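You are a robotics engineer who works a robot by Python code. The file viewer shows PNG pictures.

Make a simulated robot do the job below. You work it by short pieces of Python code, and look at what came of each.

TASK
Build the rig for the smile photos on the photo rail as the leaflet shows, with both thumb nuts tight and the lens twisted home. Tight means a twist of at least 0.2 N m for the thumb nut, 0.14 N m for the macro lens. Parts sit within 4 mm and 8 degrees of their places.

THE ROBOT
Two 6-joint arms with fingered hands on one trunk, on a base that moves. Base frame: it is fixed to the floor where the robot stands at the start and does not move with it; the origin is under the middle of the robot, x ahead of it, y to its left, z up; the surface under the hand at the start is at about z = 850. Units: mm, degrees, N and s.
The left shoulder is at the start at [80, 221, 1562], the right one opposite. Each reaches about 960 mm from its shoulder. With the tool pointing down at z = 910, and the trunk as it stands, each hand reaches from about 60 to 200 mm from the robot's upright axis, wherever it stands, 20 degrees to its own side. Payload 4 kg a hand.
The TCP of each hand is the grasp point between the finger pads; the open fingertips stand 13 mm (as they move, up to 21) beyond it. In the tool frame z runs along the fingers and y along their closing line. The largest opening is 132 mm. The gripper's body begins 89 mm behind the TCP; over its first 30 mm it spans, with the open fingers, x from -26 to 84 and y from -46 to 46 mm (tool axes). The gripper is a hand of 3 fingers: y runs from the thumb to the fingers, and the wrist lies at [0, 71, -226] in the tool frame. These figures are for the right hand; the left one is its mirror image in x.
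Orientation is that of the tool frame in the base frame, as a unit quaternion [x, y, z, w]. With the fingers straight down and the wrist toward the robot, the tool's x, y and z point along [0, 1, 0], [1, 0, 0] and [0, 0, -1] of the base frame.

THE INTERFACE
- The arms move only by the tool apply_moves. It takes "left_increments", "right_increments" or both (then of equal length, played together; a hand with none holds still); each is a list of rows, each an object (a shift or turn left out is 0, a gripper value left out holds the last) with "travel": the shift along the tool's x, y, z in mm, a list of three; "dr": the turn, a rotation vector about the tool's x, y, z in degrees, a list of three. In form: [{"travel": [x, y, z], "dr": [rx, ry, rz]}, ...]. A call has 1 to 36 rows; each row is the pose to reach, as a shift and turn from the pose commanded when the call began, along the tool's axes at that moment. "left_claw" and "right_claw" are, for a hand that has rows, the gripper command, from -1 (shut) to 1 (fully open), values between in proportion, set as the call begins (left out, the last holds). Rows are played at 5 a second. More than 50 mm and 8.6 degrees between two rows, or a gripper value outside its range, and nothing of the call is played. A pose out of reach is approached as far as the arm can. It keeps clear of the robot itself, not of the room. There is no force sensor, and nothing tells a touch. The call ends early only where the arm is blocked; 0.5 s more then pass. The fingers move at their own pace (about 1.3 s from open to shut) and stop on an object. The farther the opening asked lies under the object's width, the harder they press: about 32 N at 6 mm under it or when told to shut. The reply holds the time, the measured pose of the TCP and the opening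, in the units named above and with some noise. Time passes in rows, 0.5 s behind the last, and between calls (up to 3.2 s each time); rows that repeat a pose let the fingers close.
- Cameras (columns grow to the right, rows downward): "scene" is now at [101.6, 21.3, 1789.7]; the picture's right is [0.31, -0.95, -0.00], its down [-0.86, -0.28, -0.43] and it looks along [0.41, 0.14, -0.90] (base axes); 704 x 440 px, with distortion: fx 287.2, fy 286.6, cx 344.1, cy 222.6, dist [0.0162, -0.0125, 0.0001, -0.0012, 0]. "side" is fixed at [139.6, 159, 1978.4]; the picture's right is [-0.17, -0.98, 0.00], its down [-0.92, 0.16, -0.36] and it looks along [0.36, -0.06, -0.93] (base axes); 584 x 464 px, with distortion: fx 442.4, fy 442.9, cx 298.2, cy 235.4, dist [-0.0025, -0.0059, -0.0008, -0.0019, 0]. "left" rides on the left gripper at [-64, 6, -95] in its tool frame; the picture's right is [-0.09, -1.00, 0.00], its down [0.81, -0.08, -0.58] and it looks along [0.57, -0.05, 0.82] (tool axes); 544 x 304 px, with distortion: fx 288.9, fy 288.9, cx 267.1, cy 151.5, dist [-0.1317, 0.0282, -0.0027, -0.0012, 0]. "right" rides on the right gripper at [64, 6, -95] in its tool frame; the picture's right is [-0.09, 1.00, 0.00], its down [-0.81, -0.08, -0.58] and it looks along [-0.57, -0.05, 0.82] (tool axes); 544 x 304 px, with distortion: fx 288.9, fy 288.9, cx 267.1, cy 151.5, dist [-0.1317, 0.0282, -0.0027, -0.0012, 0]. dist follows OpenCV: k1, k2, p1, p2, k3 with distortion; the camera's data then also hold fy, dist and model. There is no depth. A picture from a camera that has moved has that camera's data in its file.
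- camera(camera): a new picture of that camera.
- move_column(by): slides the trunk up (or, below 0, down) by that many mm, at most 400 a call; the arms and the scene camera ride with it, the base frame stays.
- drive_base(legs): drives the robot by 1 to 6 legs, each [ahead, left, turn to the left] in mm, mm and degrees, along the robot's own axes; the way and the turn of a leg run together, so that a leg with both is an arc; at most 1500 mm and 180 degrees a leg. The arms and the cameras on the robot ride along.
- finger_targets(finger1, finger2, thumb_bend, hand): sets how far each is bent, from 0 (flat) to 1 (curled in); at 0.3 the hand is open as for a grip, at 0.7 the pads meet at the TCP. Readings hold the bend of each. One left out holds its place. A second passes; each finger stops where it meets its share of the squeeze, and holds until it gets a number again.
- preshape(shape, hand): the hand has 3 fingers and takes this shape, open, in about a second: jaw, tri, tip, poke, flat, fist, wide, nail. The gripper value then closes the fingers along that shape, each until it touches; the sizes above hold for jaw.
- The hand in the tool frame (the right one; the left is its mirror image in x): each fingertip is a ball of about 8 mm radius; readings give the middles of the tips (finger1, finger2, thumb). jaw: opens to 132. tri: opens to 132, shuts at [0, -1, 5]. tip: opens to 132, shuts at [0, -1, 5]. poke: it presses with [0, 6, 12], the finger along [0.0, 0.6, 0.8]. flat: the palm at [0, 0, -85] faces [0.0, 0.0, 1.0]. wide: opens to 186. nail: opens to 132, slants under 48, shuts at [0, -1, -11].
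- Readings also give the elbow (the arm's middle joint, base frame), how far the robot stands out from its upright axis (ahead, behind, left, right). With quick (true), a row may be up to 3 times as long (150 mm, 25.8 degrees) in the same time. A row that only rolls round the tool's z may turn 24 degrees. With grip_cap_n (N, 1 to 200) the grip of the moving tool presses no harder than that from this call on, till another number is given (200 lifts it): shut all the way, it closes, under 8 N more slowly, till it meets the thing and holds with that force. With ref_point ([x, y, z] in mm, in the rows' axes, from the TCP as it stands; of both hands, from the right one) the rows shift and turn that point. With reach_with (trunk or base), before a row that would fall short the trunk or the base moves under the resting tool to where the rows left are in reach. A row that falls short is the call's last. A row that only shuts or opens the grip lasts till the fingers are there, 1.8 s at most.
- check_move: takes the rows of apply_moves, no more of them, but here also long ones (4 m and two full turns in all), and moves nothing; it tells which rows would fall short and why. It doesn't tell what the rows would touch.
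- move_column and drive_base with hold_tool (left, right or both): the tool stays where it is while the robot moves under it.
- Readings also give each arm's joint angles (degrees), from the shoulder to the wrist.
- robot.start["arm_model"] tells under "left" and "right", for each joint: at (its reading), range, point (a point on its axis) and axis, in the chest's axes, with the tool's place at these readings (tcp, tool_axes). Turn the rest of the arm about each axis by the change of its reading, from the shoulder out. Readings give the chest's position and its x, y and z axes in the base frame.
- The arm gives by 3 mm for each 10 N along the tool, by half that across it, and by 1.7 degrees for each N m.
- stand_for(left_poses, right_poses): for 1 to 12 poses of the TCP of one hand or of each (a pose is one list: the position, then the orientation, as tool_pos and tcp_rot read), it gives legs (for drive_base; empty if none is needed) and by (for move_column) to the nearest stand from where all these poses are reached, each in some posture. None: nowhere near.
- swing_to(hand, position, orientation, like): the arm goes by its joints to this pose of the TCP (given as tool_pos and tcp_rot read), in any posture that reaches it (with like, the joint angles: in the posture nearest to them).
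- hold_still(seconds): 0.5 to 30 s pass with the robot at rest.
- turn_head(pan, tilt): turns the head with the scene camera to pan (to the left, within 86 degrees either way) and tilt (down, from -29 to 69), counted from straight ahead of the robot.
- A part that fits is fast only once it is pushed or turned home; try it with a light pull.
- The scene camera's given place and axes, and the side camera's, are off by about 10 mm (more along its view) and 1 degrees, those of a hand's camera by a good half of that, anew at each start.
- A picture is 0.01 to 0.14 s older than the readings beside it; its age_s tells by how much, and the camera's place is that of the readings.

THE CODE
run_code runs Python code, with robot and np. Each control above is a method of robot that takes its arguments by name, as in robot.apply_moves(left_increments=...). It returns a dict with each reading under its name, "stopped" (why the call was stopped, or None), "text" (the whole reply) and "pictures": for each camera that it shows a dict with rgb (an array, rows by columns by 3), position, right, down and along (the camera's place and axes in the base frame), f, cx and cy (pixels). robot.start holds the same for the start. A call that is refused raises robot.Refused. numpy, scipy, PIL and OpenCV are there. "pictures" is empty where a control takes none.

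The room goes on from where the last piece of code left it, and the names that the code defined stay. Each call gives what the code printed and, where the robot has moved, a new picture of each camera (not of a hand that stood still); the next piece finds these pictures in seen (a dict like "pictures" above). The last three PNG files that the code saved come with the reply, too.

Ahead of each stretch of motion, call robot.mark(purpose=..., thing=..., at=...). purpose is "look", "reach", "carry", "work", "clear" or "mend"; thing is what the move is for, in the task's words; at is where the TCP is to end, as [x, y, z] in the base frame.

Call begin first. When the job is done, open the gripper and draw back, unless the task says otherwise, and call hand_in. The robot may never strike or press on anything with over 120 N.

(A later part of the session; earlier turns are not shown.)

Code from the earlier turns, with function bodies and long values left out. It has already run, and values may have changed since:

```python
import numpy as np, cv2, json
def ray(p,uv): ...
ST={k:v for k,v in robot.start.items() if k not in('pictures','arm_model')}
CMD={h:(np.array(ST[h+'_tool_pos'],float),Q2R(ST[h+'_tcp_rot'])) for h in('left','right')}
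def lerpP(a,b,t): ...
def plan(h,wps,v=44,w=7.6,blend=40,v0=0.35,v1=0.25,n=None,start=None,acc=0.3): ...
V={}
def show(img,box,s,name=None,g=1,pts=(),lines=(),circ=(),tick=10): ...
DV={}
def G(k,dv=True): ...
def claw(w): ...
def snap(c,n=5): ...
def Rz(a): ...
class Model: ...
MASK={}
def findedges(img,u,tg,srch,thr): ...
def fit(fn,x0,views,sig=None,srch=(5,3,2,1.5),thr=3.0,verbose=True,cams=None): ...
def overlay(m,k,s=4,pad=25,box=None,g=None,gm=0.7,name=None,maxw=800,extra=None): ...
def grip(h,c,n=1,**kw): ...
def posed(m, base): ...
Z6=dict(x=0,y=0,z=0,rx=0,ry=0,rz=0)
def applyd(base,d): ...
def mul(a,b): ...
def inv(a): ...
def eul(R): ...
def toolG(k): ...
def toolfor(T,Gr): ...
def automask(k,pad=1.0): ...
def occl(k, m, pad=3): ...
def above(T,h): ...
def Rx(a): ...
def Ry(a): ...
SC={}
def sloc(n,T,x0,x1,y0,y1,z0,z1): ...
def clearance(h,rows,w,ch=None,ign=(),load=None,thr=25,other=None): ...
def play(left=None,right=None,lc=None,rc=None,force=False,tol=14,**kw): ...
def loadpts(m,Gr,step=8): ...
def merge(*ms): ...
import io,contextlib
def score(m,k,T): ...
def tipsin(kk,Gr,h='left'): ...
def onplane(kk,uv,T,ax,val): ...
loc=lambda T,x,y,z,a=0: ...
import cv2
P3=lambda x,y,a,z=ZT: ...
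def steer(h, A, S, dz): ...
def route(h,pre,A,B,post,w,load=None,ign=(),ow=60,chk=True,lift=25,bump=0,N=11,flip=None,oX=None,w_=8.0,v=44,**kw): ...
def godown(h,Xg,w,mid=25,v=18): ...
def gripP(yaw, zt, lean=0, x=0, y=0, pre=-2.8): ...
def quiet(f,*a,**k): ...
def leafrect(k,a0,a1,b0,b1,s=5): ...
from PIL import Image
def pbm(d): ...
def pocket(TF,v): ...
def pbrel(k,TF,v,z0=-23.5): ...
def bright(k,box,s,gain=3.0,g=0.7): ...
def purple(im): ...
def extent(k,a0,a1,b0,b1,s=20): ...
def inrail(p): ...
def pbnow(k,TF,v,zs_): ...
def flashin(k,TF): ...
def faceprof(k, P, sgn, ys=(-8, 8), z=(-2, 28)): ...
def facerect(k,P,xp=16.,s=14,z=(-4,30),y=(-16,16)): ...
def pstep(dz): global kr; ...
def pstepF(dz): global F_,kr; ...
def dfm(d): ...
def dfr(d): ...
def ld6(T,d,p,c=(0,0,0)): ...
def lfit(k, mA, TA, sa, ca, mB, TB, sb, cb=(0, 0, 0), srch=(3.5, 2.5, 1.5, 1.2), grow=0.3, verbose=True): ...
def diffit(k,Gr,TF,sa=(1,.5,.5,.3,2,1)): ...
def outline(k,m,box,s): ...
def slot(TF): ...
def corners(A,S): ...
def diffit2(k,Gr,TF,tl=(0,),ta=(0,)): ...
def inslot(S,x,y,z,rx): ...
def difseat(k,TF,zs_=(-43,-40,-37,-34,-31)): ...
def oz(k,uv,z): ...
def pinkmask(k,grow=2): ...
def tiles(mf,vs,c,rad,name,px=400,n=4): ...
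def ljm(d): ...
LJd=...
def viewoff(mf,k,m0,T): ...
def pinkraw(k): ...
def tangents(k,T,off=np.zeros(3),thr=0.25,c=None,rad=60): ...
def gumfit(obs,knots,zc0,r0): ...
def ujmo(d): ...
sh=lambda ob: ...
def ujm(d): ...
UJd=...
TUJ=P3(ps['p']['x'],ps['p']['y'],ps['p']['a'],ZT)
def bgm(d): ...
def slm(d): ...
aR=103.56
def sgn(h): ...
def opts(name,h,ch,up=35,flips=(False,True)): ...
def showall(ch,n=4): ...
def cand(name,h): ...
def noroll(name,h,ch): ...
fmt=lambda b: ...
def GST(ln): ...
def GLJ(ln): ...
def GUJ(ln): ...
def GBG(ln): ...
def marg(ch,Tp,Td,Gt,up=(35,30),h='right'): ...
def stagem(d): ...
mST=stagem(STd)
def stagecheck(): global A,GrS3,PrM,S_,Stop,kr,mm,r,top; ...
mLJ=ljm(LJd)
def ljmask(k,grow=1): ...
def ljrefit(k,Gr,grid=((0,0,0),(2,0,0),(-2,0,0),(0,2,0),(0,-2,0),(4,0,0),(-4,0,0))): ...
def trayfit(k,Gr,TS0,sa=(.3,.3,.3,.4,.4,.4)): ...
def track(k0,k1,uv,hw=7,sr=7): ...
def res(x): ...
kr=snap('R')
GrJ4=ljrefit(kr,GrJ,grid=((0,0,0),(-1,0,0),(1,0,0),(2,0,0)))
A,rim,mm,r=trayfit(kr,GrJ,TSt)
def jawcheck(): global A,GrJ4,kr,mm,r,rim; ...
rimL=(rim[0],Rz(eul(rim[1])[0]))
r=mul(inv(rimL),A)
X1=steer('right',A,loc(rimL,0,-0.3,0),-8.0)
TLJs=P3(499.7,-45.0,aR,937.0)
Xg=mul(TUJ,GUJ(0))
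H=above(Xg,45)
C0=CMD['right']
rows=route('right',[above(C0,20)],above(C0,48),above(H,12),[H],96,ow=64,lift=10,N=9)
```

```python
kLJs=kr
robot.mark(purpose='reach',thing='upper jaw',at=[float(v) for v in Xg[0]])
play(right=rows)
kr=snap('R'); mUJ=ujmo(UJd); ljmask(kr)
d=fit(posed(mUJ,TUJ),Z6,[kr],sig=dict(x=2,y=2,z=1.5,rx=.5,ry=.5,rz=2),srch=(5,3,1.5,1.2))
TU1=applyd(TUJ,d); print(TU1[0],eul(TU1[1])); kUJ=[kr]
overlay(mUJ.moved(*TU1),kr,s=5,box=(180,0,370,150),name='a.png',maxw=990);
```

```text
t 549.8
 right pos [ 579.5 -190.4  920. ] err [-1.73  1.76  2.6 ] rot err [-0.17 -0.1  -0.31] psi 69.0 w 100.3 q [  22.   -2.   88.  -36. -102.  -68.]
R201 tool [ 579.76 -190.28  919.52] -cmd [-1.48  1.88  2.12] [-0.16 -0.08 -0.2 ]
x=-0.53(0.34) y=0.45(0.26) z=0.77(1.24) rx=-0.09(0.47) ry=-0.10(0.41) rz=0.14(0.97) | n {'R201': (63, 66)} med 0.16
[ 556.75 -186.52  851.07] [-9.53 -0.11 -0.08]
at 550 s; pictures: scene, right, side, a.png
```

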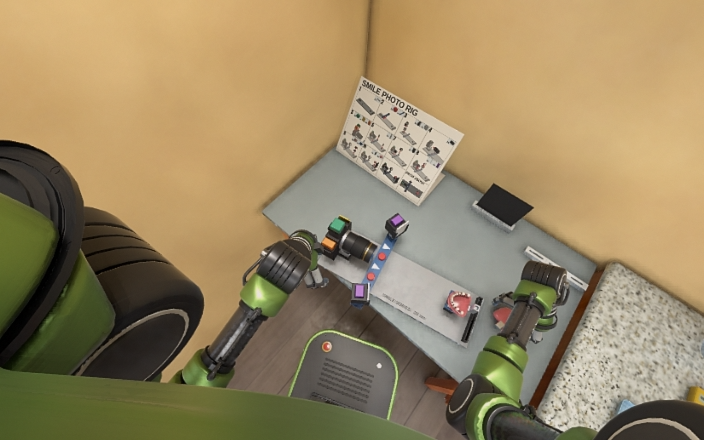

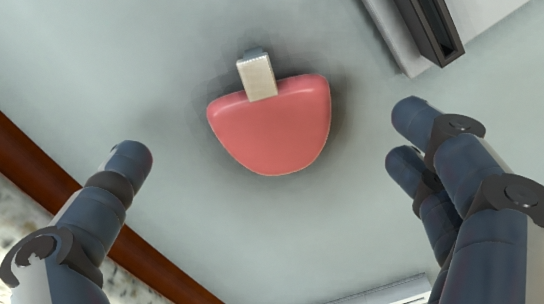

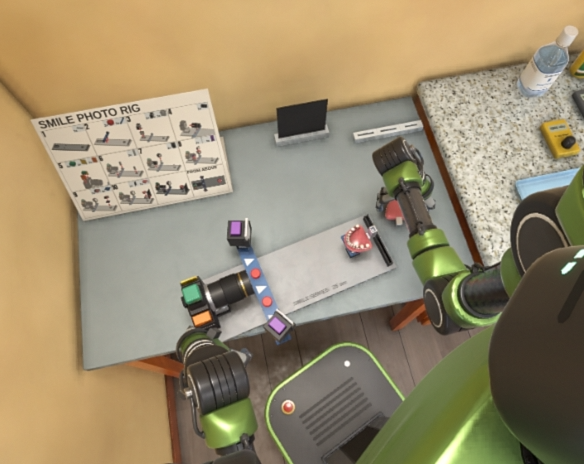

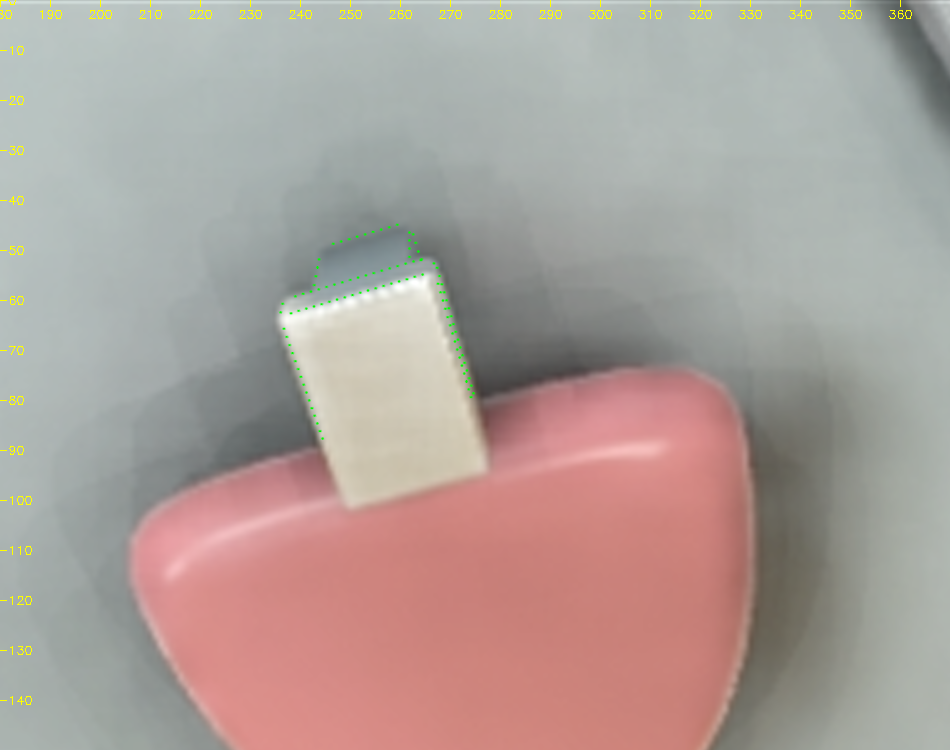

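```python
im=np.asarray(V[kr]['rgb']).astype(float); pk=(((im[...,0]-im[...,1])>0.25*im[...,0])&(im[...,0]>60)).astype(np.uint8); pk[:,:190]=0
cn=max(cv2.findContours(pk,cv2.RETR_EXTERNAL,cv2.CHAIN_APPROX_NONE)[0],key=len)[:,0]
pts=np.array([onplane(kr,uv,TU1,2,18) for uv in cn[::8]]); print(pts[:,:2].tolist())
Gd=inv(GUJ(0)); 
for w in (100,70,66):
    tp=np.array([[12,w/2+8,5],[-12,w/2+8,5],[0,-w/2-9,4]]); print(w,(tp@GUJ(0)[1].T+GUJ(0)[0]).round(1).tolist())
```

```text
[[12.4, 22.9], [11.8, 18.8], [11.7, 14.5], [12.6, 10.0], [14.9, 7.8], [19.4, 7.1], [19.9, 2.5], [19.8, -1.9], [19.7, -6.4], [17.5, -9.7], [12.6, -9.7], [11.9, -14.0], [12.3, -18.6], [12.7, -23.4], [13.7, -28.4], [17.3, -32.9], [22.1, -34.2], [27.6, -34.0], [33.2, -33.8], [39.3, -33.1], [45.7, -31.7], [51.8, -29.4], [58.3, -26.5], [63.5, -22.9], [67.3, -18.8], [70.4, -14.4], [71.9, -9.5], [72.6, -4.3], [73.3, 0.8], [72.4, 6.2], [70.7, 11.8], [67.5, 17.5], [62.6, 22.2], [57.5, 25.5], [52.5, 28.2], [47.4, 30.2], [42.4, 31.6], [37.5, 33.0], [32.5, 33.2], [27.7, 34.0], [23.0, 34.2], [18.0, 32.9], [14.7, 29.3], [13.1, 25.4]]
100 [[23.8, 58.2, 18.3], [47.3, 53.6, 18.3], [13.2, -58.9, 16.9]]
70 [[20.9, 43.5, 18.0], [44.5, 38.9, 18.0], [16.1, -44.2, 17.2]]
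66 [[20.5, 41.5, 18.0], [44.1, 37.0, 18.0], [16.5, -42.2, 17.2]]
at 550 s; pictures: none, as the robot has not moved
```

```python
obs=[]
for k in ['R187','R189','R190','R191','R192','R196','R197','R198','R200','R201']:
    kb=k+'u'; V[kb]=V[k]; DV[kb]=DV.get(k,np.zeros(6)); automask(kb,0.3)
    with contextlib.redirect_stdout(io.StringIO()): d=fit(posed(mUJ,TU1),Z6,[kb],sig=dict(x=1.5,y=1.5,z=.7,rx=.2,ry=.2,rz=.3),srch=(3,2,1.2))
    Tk=applyd(TU1,d)
    try: o=tangents(kb,Tk,c=(41,0,17)); obs+=o; print(k,(Tk[0]-TU1[0]).round(1),len(o))
    except Exception as e: print(k,e)
x,r_=gumfit(obs,np.arange(0,181,15.),17,5)
```

```text
R187 [0.5 0.2 0.1] 60
R189 [-0.2  0.3 -0.1] 60
R190 [-0.5  0.5 -0.2] 60
R191 [0.6 0.3 0.1] 60
R192 [0.5 0.3 0.1] 48
R196 [0.3 0.5 0. ] 60
R197 [0.1 0.2 0.1] 60
R198 [ 0.3 -0.   0.2] 60
R200 [-0.7  0.6 -0.3] 60
R201 [-0.1 -0.   0.4] 60
support {0.0: 71.9, 15.0: 70.8, 30.0: 67.1, 45.0: 60.0, 60.0: 50.9, 75.0: 41.6, 90.0: 34.4, 105.0: 28.0, 120.0: 20.3, 135.0: 11.6, 150.0: 2.4, 165.0: -6.3, 180.0: -10.4} zc 17.9 r 6.8 med 0.14 588
at 550 s; pictures: none, as the robot has not moved
```

```python
GUM=x
def GUJ2(): return gripP(79,17.4,0,x=27,y=-1,pre=-0.6)
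TU1=(TU1[0],Rz(eul(TU1[1])[0]))
Xd=mul(TU1,GUJ2()); err=toolG(kr)[0]-CMD['right'][0]; Xg=(Xd[0]-0.8*err,Xd[1]@toolG(kr)[1].T@CMD['right'][1])
print(Xd[0],Xg[0]); clearance('right',[above(Xd,z) for z in (30,15,5,0)],90)
godown('right',Xg,90)
kr=snap('R'); kUJ.append(kr)
def ujfit(k,T0,sig=(1.5,1.5,1.5,2,2,2),srch=(3,2,1.2),verbose=True,wg=1.0):
    # arm and pin edges first, then together with the gum's outline
    automask(k,0.3); d=fit(posed(mUJ,T0),Z6,[k],sig=dict(zip(Z6,sig)),srch=srch,verbose=False); T1=applyd(T0,d); return T1
TU2=ujfit(kr,TU1,sig=(1.5,1.5,1,.3,.3,.6)); print(TU2[0],eul(TU2[1])); GrU=mul(inv(toolG(kr)),TU2); print(tipsin(kr,GrU,'right'))
overlay(mUJ.moved(*TU2),kr,s=4,box=(160,60,400,260),name='a.png',maxw=990);
```

```text
[ 583.2  -192.02  872.97] [ 584.38 -193.52  871.28]
  right clear: ujaw 6 (tip@3), table 10 (tip@3), rail 15 (tip@3), bgslot 23 (tip@3)
t 551.2
 right pos [ 584.6 -191.3  873.1] err [0.22 2.22 1.82] rot err [-0.03  0.12  0.05] psi 69.7 w 89.7 q [ 22.   1.  77. -36. -95. -64.]
R202 tool [ 583.84 -191.89  872.56] -cmd [-0.54  1.64  1.29] [-0.08  0.18 -0.01]
[ 557.11 -186.24  851.59] [-9.6  -0.12 -0.05]
[[ 26.1  53.2  15.5]
 [ 48.9  49.7  16. ]
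 [ 16.6 -54.5  16.3]]
at 551 s; pictures: scene, right, side, a.png
```

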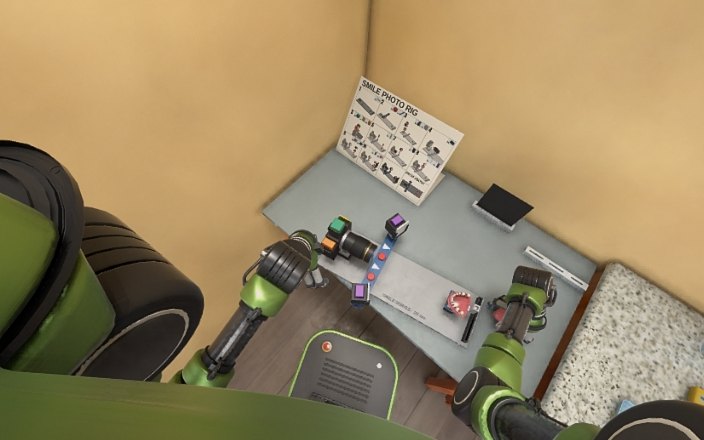

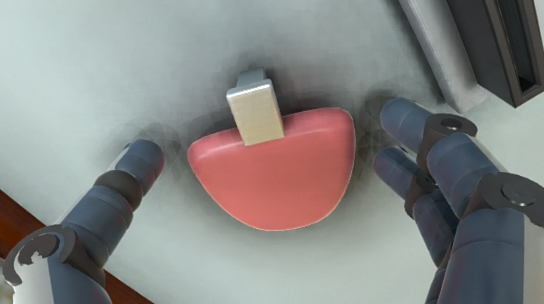

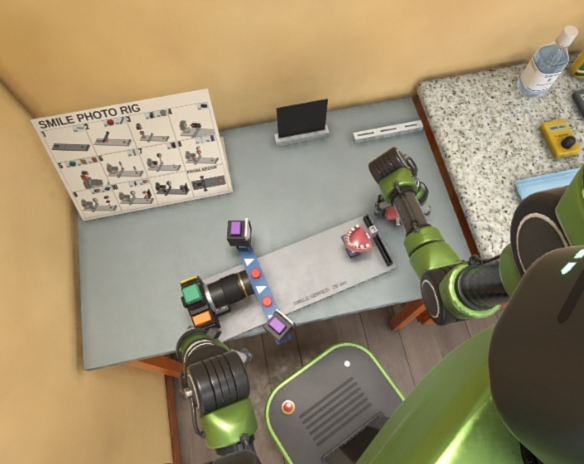

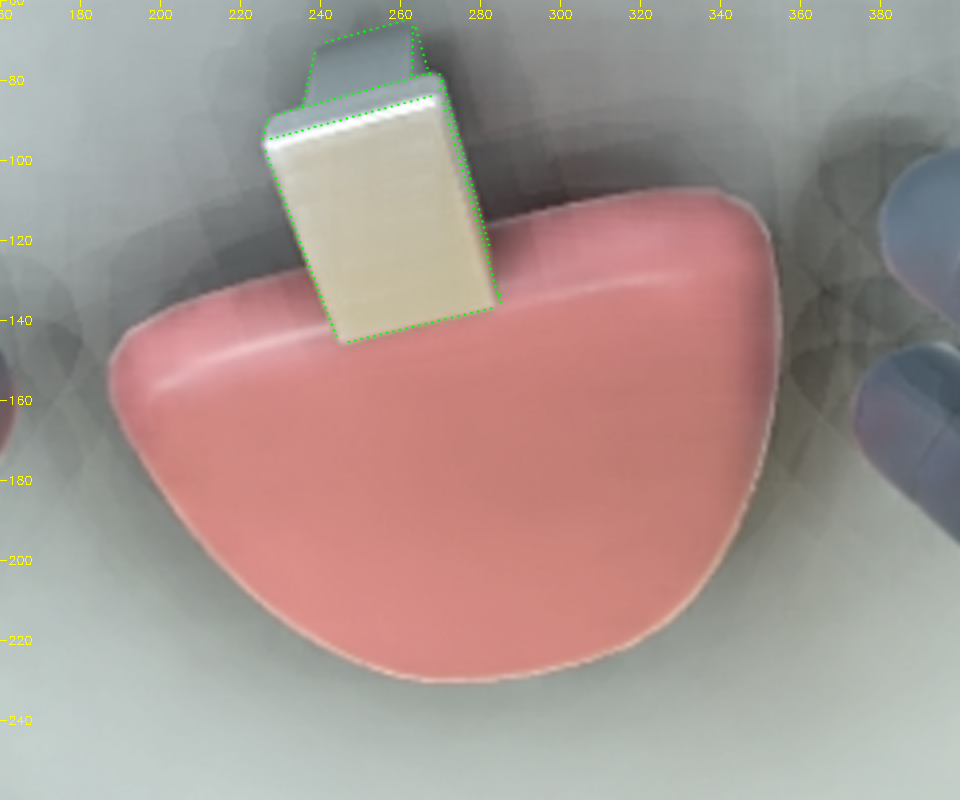

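```python
kU0=kr; TU0=TU2
X1=(CMD['right'][0]+np.array([0,0,1.1])+TU2[1]@np.array([0.0,-0.6,0]),CMD['right'][1])
play(right=[X1]*5,rc=-1,grip_cap_n=18)
print(ST['right_fingertips'],ST['right_bend'])
kr=snap('R'); kUJ.append(kr)
# the gum's rim as a curve in the jaw's frame, from the picture before the grip
def rimcurve(k,T,zc=17.9,rr=6.8):
    g=G(k); im=np.asarray(V[k]['rgb']).astype(np.float32); s=4
    red=cv2.resize((im[...,0]-im[...,1])/(im[...,0]+25),None,fx=s,fy=s,interpolation=cv2.INTER_CUBIC); pk=cv2.morphologyEx((red>0.13).astype(np.uint8),cv2.MORPH_OPEN,np.ones((9,9),np.uint8))
    cn=max(cv2.findContours(pk,cv2.RETR_EXTERNAL,cv2.CHAIN_APPROX_NONE)[0],key=cv2.contourArea); H_=(cv2.convexHull(cn)[:,0].astype(float)+0.5)/s-0.5
    H_=np.vstack([H_,H_[:1]]); L=np.r_[0,np.cumsum(np.linalg.norm(np.diff(H_,axis=0),axis=1))]; t=np.arange(0,L[-1],7.); U=np.c_[np.interp(t,L,H_[:,0]),np.interp(t,L,H_[:,1])]
    tg=np.roll(U,-1,0)-np.roll(U,1,0); tg/=np.linalg.norm(tg,axis=1,keepdims=True)
    img=cv2.GaussianBlur((255*(V[k]['rgb']/255.)**0.7).astype(np.float32),(0,0),0.5); e,nr,ok=findedges(img,U,tg,2,3.0); U=np.where(ok[:,None],e,U)
    out=[]; c=T[0]+T[1]@np.array([41,0,zc])
    for i,u in enumerate(U):
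        d0=np.ravel(ray(g,u[None])); d1=np.ravel(ray(g,(u+tg[i])[None])); n=np.cross(d0,d1); n/=np.linalg.norm(n); n*=np.sign(n@(g['position']-c))
        o=inv(T); p_=o[0]+o[1]@g['position']; d_=o[1]@d0; z=zc+rr*(o[1]@n)[2]; out.append(p_+d_*(z-p_[2])/d_[2])
    return np.array(out)
RC=rimcurve(kU0,TU0); print(RC[::4].round(1).tolist())
mUG=ujm(UJd)
for a,b in zip(RC,np.roll(RC,-1,0)):
    if min(a[0],b[0])<20 and min(abs(a[1]),abs(b[1]))<12: continue
    mUG.seg.append((a,b))
print(type(mUG.seg))
```

```text
t 552.7
 right pos [ 583.  -193.1  874.4] err [-1.28  1.01  2.02] rot err [-0.03  0.12  0.05] psi 69.7 w 63.8 q [ 22.   1.  77. -36. -95. -64.]
[[12.1, 40.4, 5.2], [-11.6, 41.1, 5.4], [0.0, -40.2, 3.1]] [0.5, 0.5, 0.51]
R203 tool [ 583.29 -192.76  874.67] -cmd [-0.99  1.35  2.3 ] [-0.03  0.14  0.  ]
[[13.9, 26.3, 15.0], [19.8, 33.9, 18.0], [31.8, 33.3, 19.6], [44.9, 30.1, 20.5], [57.4, 23.7, 21.6], [66.5, 13.2, 22.7], [68.7, 0.1, 23.1], [66.4, -13.1, 23.1], [57.5, -23.4, 22.6], [44.9, -29.7, 21.9], [31.4, -32.6, 21.3], [18.9, -33.4, 20.0], [13.4, -26.1, 15.3], [12.7, -14.4, 14.9], [10.9, -3.1, 15.0], [10.3, 7.6, 14.9], [11.8, 18.1, 14.9]]
<class 'list'>
at 553 s; pictures: scene, right, side
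```

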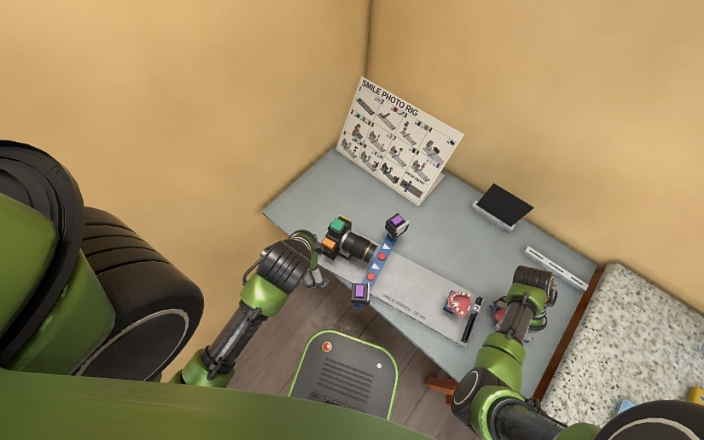

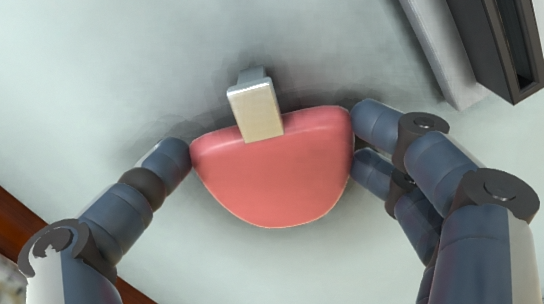

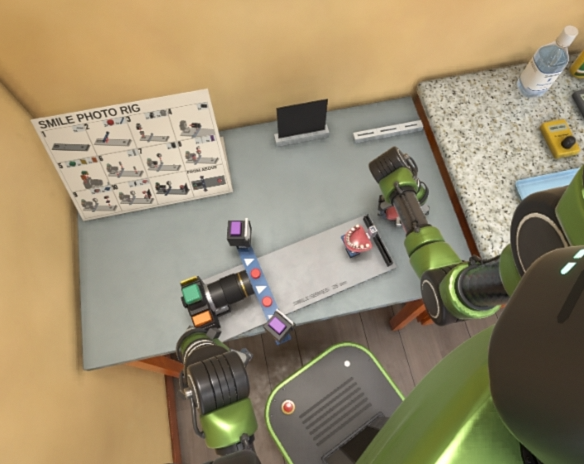

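```python
def ujrefit(k,Gr,grid=((0,0,0),(2,0,0),(-2,0,0),(0,2,0),(0,-2,0))):
    kb=k+'h'; V[kb]=V[k]; DV[kb]=DV.get(k,np.zeros(6)); automask(kb,0.0); res=[]; c=np.array([30,0,18.])
    for rv in grid:
        T0=mul(toolG(k),Gr); T0=mul(T0,mul((c,Rx(rv[0])@Ry(rv[1])@Rz(rv[2])),(-c,np.eye(3))))
        with contextlib.redirect_stdout(io.StringIO()) as f_: d=fit(posed(mUG,T0),Z6,[kb],sig=dict(x=3,y=3,z=3,rx=3,ry=3,rz=3),srch=(4,2.5,1.5,1.2))
        T1=applyd(T0,d); res.append((score(mUG,kb,T1),T1,f_.getvalue()))
    for s_,T1,t in res: print('%.2f'%s_,T1[0].round(2),eul(T1[1]))
    s_,T1,t=max(res,key=lambda a:a[0]); print(t.strip()); return mul(inv(toolG(k)),T1)
GrU0=ujrefit(kU0,mul(inv(toolG(kU0)),TU0),grid=((0,0,0),))
GrU=ujrefit(kr,mul(inv(toolG(kr)),TU0)); print(tipsin(kr,GrU,'right'))
overlay(mUG.moved(*mul(toolG(kr),GrU)),kr,s=4,box=(160,55,400,245),name='a.png',maxw=990);
SC.pop('ujaw')
ldU=loadpts(mUG,GrU); ldU=np.vstack([ldU,(RC[::2]*[1,0.85,0]+[0,0,2])@GrU[1].T+GrU[0]])
HoleT=mul(TLJs,(np.array([LJd['hx'],0,LJd['hz']]),np.eye(3))); print(HoleT[0])
C0=CMD['right']; XB=toolfor(above(HoleT,10),GrU); print(XB[0],eul(XB[1]))
rows=route('right',[above(C0,12)],above(C0,35),above(XB,15),[XB],66,load=ldU,ow=64,lift=25,N=11)
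clearance('right',[above(XB,z) for z in (0,-10,-20,-26)],66); clearance('right',[above(XB,z) for z in (0,-10,-26)],85)
for r_ in rows: print(r_[0].round(1), np.round(eul(mul(r_,GrU)[1]),1))
```

```text
0.83 [ 557.05 -186.22  851.7 ] [-9.61 -0.1  -0.12]
x=-0.07(0.15) y=0.02(0.11) z=0.11(0.23) rx=-0.07(0.25) ry=0.03(0.19) rz=-0.02(0.14) | n {'R202h': (239, 244)} med 0.11
0.81 [ 556.35 -186.98  852.31] [-9.68 -0.06  0.07]
0.81 [ 556.35 -186.98  852.3 ] [-9.68 -0.06  0.12]
0.81 [ 556.35 -186.99  852.3 ] [-9.68 -0.06  0.05]
0.74 [ 556.28 -186.77  852.11] [-9.33  0.54  0.85]
0.81 [ 556.37 -186.99  852.26] [-9.68 -0.09  0.08]
x=-1.38(0.18) y=-0.64(0.13) z=1.71(0.30) rx=0.46(0.27) ry=1.98(0.23) rz=-0.08(0.15) | n {'R203h': (212, 220)} med 0.16
[[ 23.1  40.9  17.6]
 [ 46.5  37.2  17.3]
 [ 20.1 -40.6  18.9]]
[509.35 -85.01 983.63]
[ 503.99  -57.97 1016.  ] [-87.09  -0.33 179.44]
  right 18 rows, min margin 8 at 11, max dq 7, end [   0.  -25.  123.  -16.  -62. -155.]
  tilt 1 [[584, -194, 886], [579, -181, 934], [571, -161, 976], [559, -137, 1015], [535, -102, 1033], [509, -65, 1032]]
  right clear: hinge 10 (load@17), table 13 (load@0), ljaw 24 (load@17), ARM 292 (wrist/wrist@16)
   (None, '')
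  right clear: ljaw 6 (tip@3)
  right clear: ljaw 10 (tip@2)
[ 584.3 -194.1  885.5] [-9.7 -0.2  0.1]
[ 583.9 -193.   908.8] [-8.4 -0.3  0.2]
[ 582.  -187.8  920.3] [-2.  -0.3  0.3]
[ 579.5 -181.3  933.9] [ 6.  -0.3  0.5]
[ 576.8 -174.6  947.7] [13.9 -0.3  0.7]
[ 574.1 -168.   961.6] [21.9 -0.4  0.8]
[ 571.2 -161.2  975.7] [29.8 -0.4  0.8]
[ 568.1 -154.4  989.8] [37.8 -0.4  0.8]
[ 564.6 -146.8 1003.6] [45.8 -0.5  0.8]
[ 559.4 -137.2 1015.4] [53.7 -0.5  0.7]
[ 552.1 -126.4 1024.6] [61.7 -0.5  0.6]
[ 543.6 -114.7 1030.6] [69.6 -0.4  0.4]
[ 534.8 -101.8 1032.7] [77.6 -0.4  0.3]
[ 525.6  -88.4 1033.1] [85.6 -0.3  0.1]
[ 516.2  -75.  1033.4] [93.5 -0.2 -0.1]
[ 509.   -64.9 1032.2] [99.5 -0.1 -0.2]
[ 504.2  -58.2 1026.9] [103.4  -0.   -0. ]
[ 504.  -58. 1016.] [103.6   0.   -0. ]
at 553 s; pictures: scene, side, a.png
```

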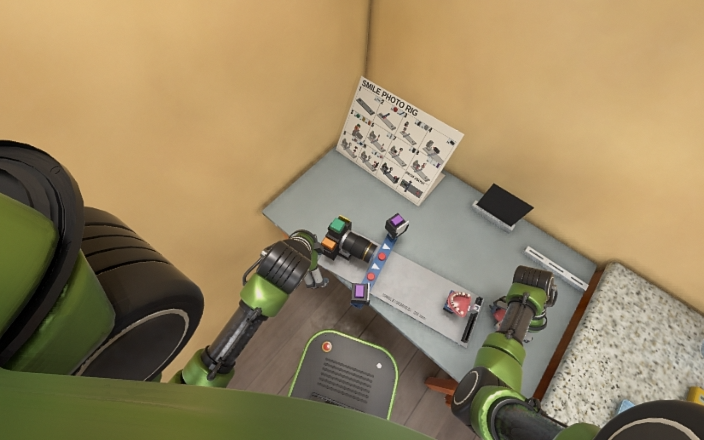

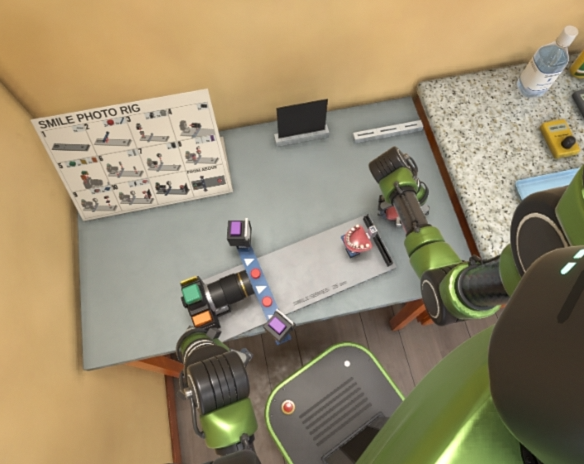

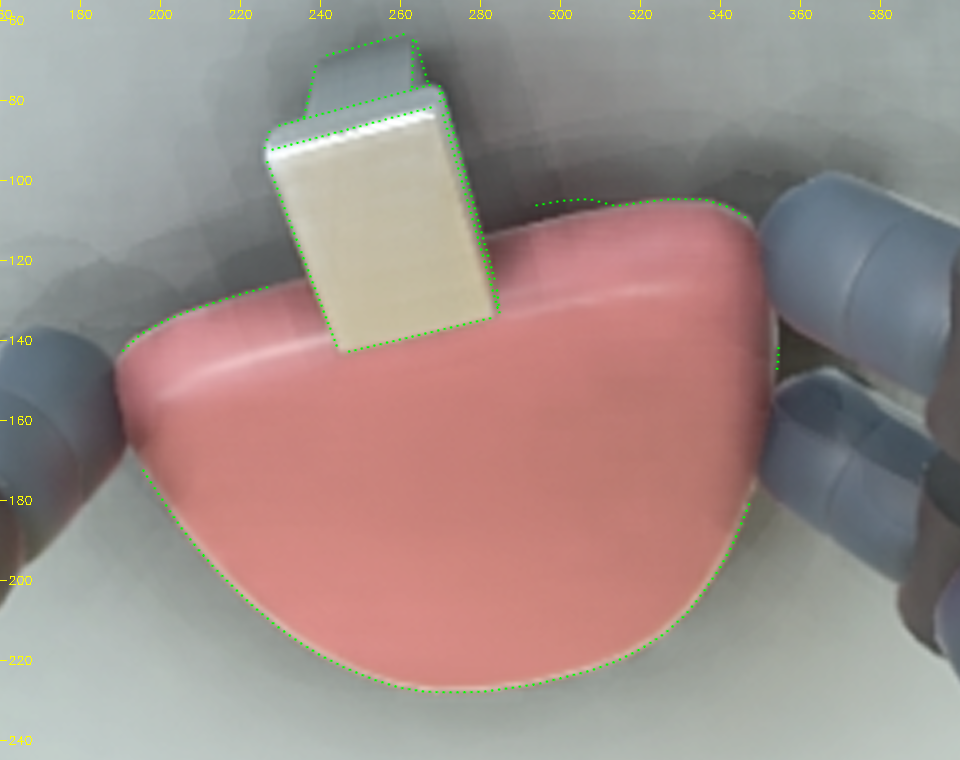

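```python
mUG.seg=[(a,b) for a,b in mUG.seg if not(abs(a[2]-15)<1.2 and 5<a[1]<21 and a[0]>9 and b[0]>9 and abs(b[2]-15)<1.2)]
robot.mark(purpose='carry',thing='upper jaw',at=[float(v) for v in above(XB,-26)[0]])
play(right=rows)
kr=snap('R')
GrU1=ujrefit(kr,GrU); dG=mul(inv(GrU),GrU1); print('inhand',dG[0],eul(dG[1])); print(tipsin(kr,GrU1,'right'))
overlay(merge(mUG.moved(*mul(toolG(kr),GrU1)),mLJ.moved(*TLJs),mST.moved(*P3(499.7,-45,aR,914.6))),kr,s=4,box=(160,5,400,245),name='a.png',maxw=990);
```

```text
t 556.8
 right pos [ 500.6  -56.2 1017.7] err [-3.39  1.77  1.7 ] rot err [-0.23  0.17 -0.15] psi -177.2 w 61.8 q [  -0.  -25.  124.  -16.  -63. -155.]
R204 tool [ 500.33  -55.62 1018.06] -cmd [-3.66  2.35  2.07] [-0.23  0.14 -0.06]
0.71 [505.27 -82.74 994.99] [103.63   2.33   0.82]
0.71 [505.26 -82.72 994.98] [103.63   2.33   0.84]
0.71 [505.27 -82.75 995.  ] [103.63   2.33   0.77]
0.71 [505.26 -82.77 995.04] [103.62   2.36   0.82]
0.71 [505.26 -82.71 994.94] [103.62   2.3    0.83]
x=-0.95(0.10) y=-0.14(0.20) z=-0.80(0.32) rx=-2.69(0.22) ry=2.01(0.26) rz=0.07(0.17) | n {'R204h': (198, 212)} med 0.21
inhand [ 0.09  0.32 -0.79] [0.12 2.14 0.58]
[[ 22.4  40.7  18.9]
 [ 45.6  35.8  19.5]
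 [ 20.3 -39.5  20.6]]
at 557 s; pictures: scene, right, side, a.png
```

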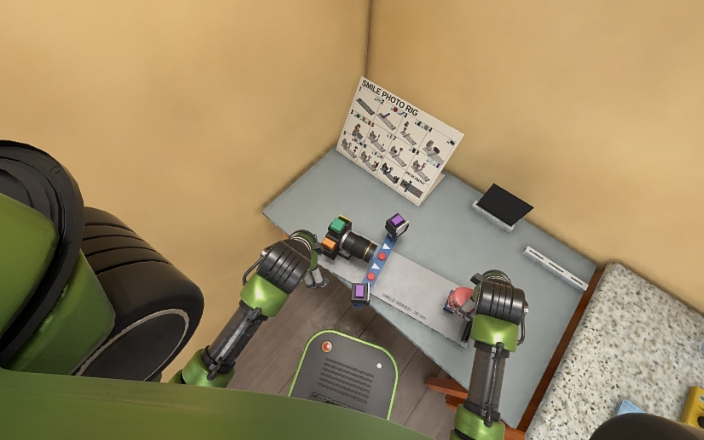

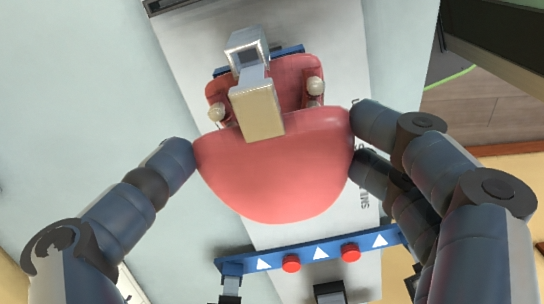

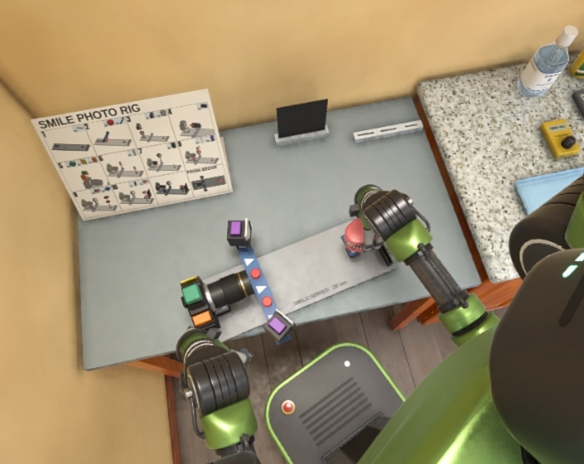

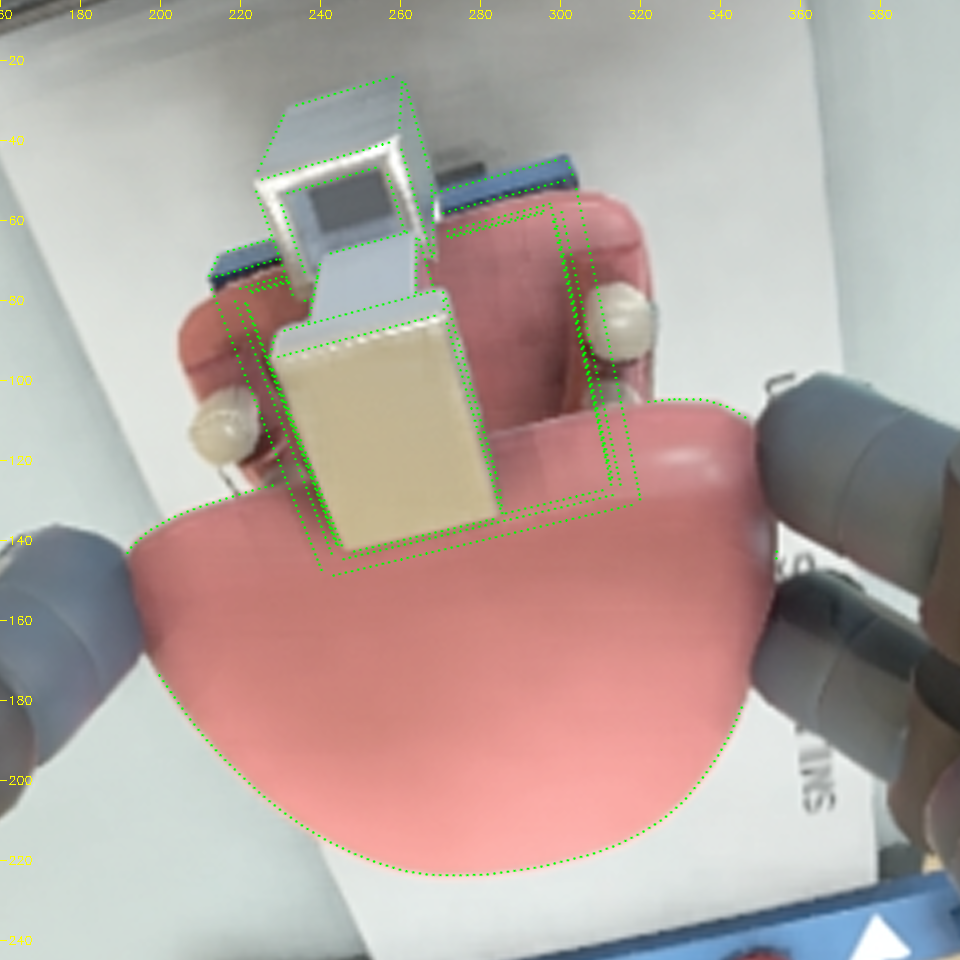

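```python
GrU=GrU1
d_=LJd; mH=Model(); mH.box((0,0),d_['hl'],d_['hw'],d_['hz0']-d_['hz'],0); mH.rect((0,0),d_['hl']-2*d_['wl'],d_['hw']-2*d_['wl'],0)
def pinfit(k,Gr,H0,sa=(.25,.25,.25,.3,.3,.3)):
    automask(k,0.); Tn=mul(toolG(k),Gr); msk=MASK[k].copy(); occl(k,mUG.moved(*Tn))
    with contextlib.redirect_stdout(io.StringIO()): dd=fit(posed(mH,H0),Z6,[k],sig=dict(x=2,y=2,z=.5,rx=.4,ry=.4,rz=.6),srch=(3,2,1.5))
    H1=applyd(H0,dd); MASK[k]=msk
    A,B,mm=lfit(k,mUG,Tn,sa,(20,0,15),mH,H1,(1.5,1.5,.5,.4,.4,.6),(0,0,0),srch=(2,1.5,1.2),grow=None)
    r=mul(inv(B),A); print('hole',B[0],eul(B[1]),'| pin rel hole',r[0],eul(r[1])); return A,B,mm,r
HoleT=above(HoleT,0.6)
A,B,mm,r=pinfit(kr,GrU,HoleT)
im1=overlay(mm,kr,s=9,box=(212,15,292,105)); im2=show(V[kr]['rgb'],(212,15,292,105),im1.shape[1]/80,g=0.7,tick=10)
Image.fromarray(np.hstack([im1,im2[:im1.shape[0]]])).save('a.png')
```

```text
ax=-0.00(0.11) ay=-0.00(0.06) az=0.00(0.15) arx=0.01(0.20) ary=0.01(0.16) arz=-0.00(0.14) bx=0.04(0.14) by=-0.04(0.13) bz=-0.00(0.47) brx=0.14(0.27) bry=0.15(0.24) brz=0.10(0.51) | n {'R204': (284, 304)} med 0.21
hole [509.27 -85.05 984.24] [103.81   0.46   0.36] | pin rel hole [ 3.1   3.41 10.77] [-0.19  1.87  0.43]
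Traceback (most recent call last):
  File "code443", line 12, in <module>
    Image.fromarray(np.hstack([im1,im2[:im1.shape[0]]])).save('a.png')
                    ~~~~~~~~~^^^^^^^^^^^^^^^^^^^^^^^^^^
ValueError: all the input array dimensions except for the concatenation axis must match exactly, but along dimension 0, the array at index 0 has size 800 and the array at index 1 has size 799
at 557 s; pictures: none, as the robot has not moved
```

```python
def duo(mm,k,box,s=9,name='a.png'):
    im1=overlay(mm,k,s=s,box=box); im2=show(V[k]['rgb'],box,im1.shape[1]/(box[2]-box[0]),g=0.7,tick=10); h=min(len(im1),len(im2))
    Image.fromarray(np.hstack([im1[:h],im2[:h]])).save(name)
duo(mm,kr,(212,15,292,105))
```

```text
at 557 s; pictures: a.png
```

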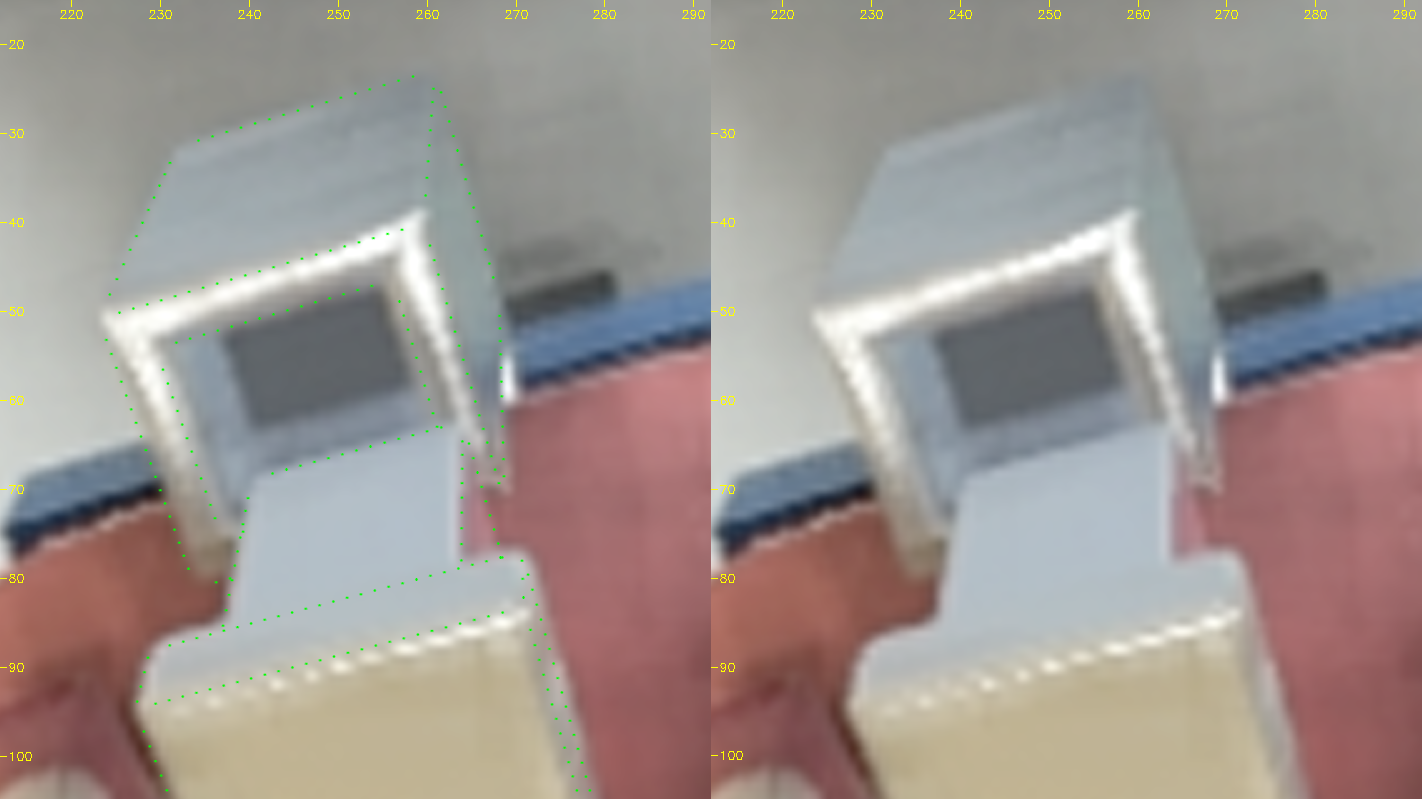

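```python
BL=lerpP(B,(B[0],Rz(eul(B[1])[0])),0.5); r=mul(inv(BL),A)
X1=steer('right',A,loc(BL,r[0][0]*0.12,r[0][1]*0.12,0),3.0); print(X1[0]-CMD['right'][0],eul(X1[1]))
play(right=plan('right',[X1],v=6,w=2.5,v0=0.6,v1=0.5))
def pincheck(box=(212,25,292,115)):
    global kr,A,B,mm,r,GrU
    kr=snap('R'); G1=ujrefit(kr,GrU,grid=((0,0,0),(0,2,0),(0,-2,0))); dG=mul(inv(GrU),G1); print('inhand',dG[0],eul(dG[1])); GrU=G1; print(tipsin(kr,GrU,'right'))
    A,B,mm,r=pinfit(kr,GrU,HoleT); duo(mm,kr,box)
pincheck()
```

```text
[ 3.41 -2.85 -6.84] [-86.9    1.86 179.64]
t 557.7
 right pos [ 505.6  -58.  1010. ] err [-1.8   2.82  0.84] rot err [-0.55 -0.09 -0.27] psi -177.2 w 61.8 q [   2.  -26.  123.  -13.  -60. -157.]
R205 tool [ 505.42  -57.69 1010.49] -cmd [-1.97  3.13  1.33] [-0.47 -0.11 -0.24]
0.69 [510.58 -84.07 986.6 ] [103.73   0.53  -0.13]
0.70 [510.57 -84.09 986.67] [103.73   0.61  -0.11]
0.70 [510.58 -84.04 986.55] [103.74   0.49  -0.13]
x=0.22(0.10) y=-0.64(0.21) z=1.04(0.31) rx=-1.88(0.23) ry=-0.57(0.26) rz=0.12(0.16) | n {'R205h': (196, 212)} med 0.19
inhand [-0.03 -0.07 -0.  ] [ 0.12 -0.04 -0.11]
[[ 22.5  40.7  18.9]
 [ 45.7  35.7  19.6]
 [ 20.3 -39.6  20.5]]
ax=0.00(0.11) ay=-0.00(0.06) az=0.01(0.15) arx=0.02(0.19) ary=0.01(0.16) arz=-0.00(0.14) bx=0.06(0.18) by=0.11(0.12) bz=-0.01(0.47) brx=-0.30(0.28) bry=0.08(0.27) brz=0.02(0.53) | n {'R205': (259, 302)} med 0.21
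hole [509.73 -84.57 984.18] [103.43   0.22  -0.75] | pin rel hole [ 0.31 -0.98  2.37] [0.31 0.28 0.63]
at 558 s; pictures: scene, right, side, a.png
```

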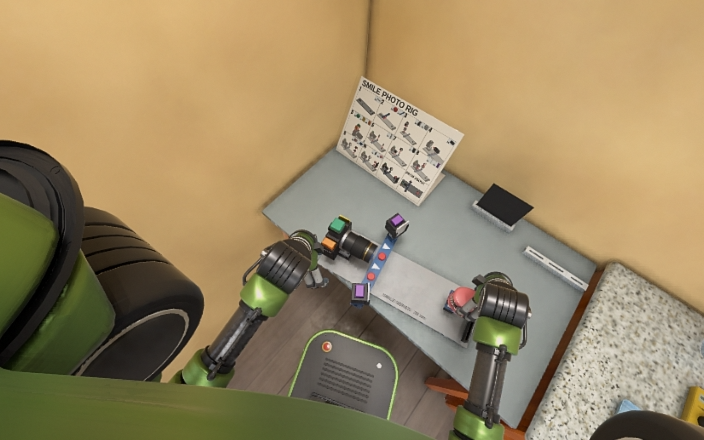

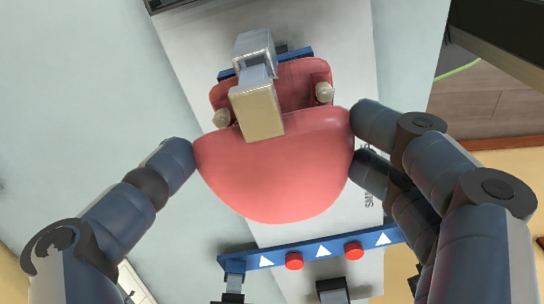

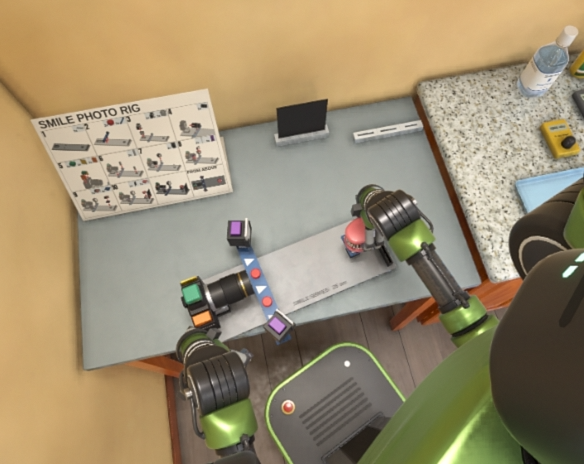

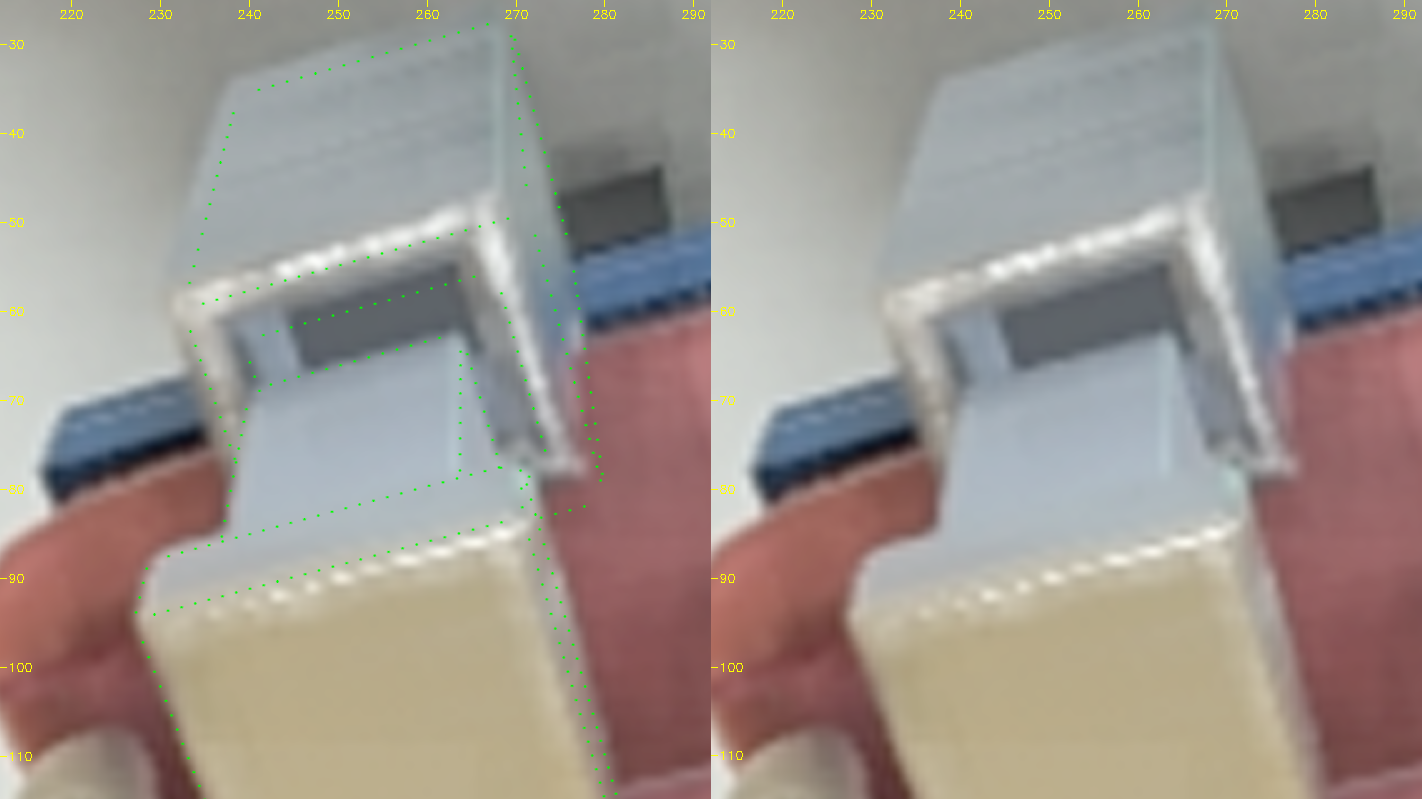

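```python
def pinfit(k,Gr,H0,sa=(.25,.25,.25,.3,.3,.3)):
    automask(k,0.); Tn=mul(toolG(k),Gr); msk=MASK[k].copy(); occl(k,mUG.moved(*Tn)); res=[]
    for dx in(-1.2,0,1.2):
        for dy in(-1.2,0,1.2):
            H=loc(H0,dx,dy,0)
            with contextlib.redirect_stdout(io.StringIO()): dd=fit(posed(mH,H),Z6,[k],sig=dict(x=2,y=2,z=.5,rx=.3,ry=.3,rz=.5),srch=(2.5,1.5,1.2))
            H1=applyd(H,dd); res.append((score(mH,k,H1),H1))
    res.sort(key=lambda a:-a[0]); print([(round(float(s_),2),H[0].round(1).tolist()) for s_,H in res[:6]]); H1=res[0][1]; MASK[k]=msk
    A,B,mm=lfit(k,mUG,Tn,sa,(20,0,15),mH,H1,(.5,.5,.3,.2,.2,.3),(0,0,0),srch=(1.2,),grow=None)
    r=mul(inv(B),A); print('hole',B[0],eul(B[1]),'| pin rel hole',r[0],eul(r[1])); return A,B,mm,r
A,B,mm,r=pinfit(kr,GrU,HoleT); duo(mm,kr,(212,25,292,115))
```

```text
[(0.68, [510.8, -85.4, 984.3]), (0.51, [510.0, -85.6, 984.3]), (0.5, [510.6, -83.4, 984.3]), (0.49, [509.0, -85.8, 984.3]), (0.45, [510.8, -84.6, 984.3]), (0.45, [508.6, -83.8, 984.3])]
ax=-0.00(0.11) ay=0.00(0.06) az=0.01(0.15) arx=0.02(0.19) ary=0.01(0.16) arz=-0.00(0.14) bx=0.00(0.12) by=-0.01(0.10) bz=0.02(0.29) brx=0.03(0.17) bry=0.06(0.17) brz=0.05(0.28) | n {'R205': (286, 309)} med 0.20
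hole [510.8  -85.35 984.34] [103.73   0.24   0.12] | pin rel hole [ 1.31 -0.09  2.22] [ 0.01  0.25 -0.24]
at 558 s; pictures: a.png
```

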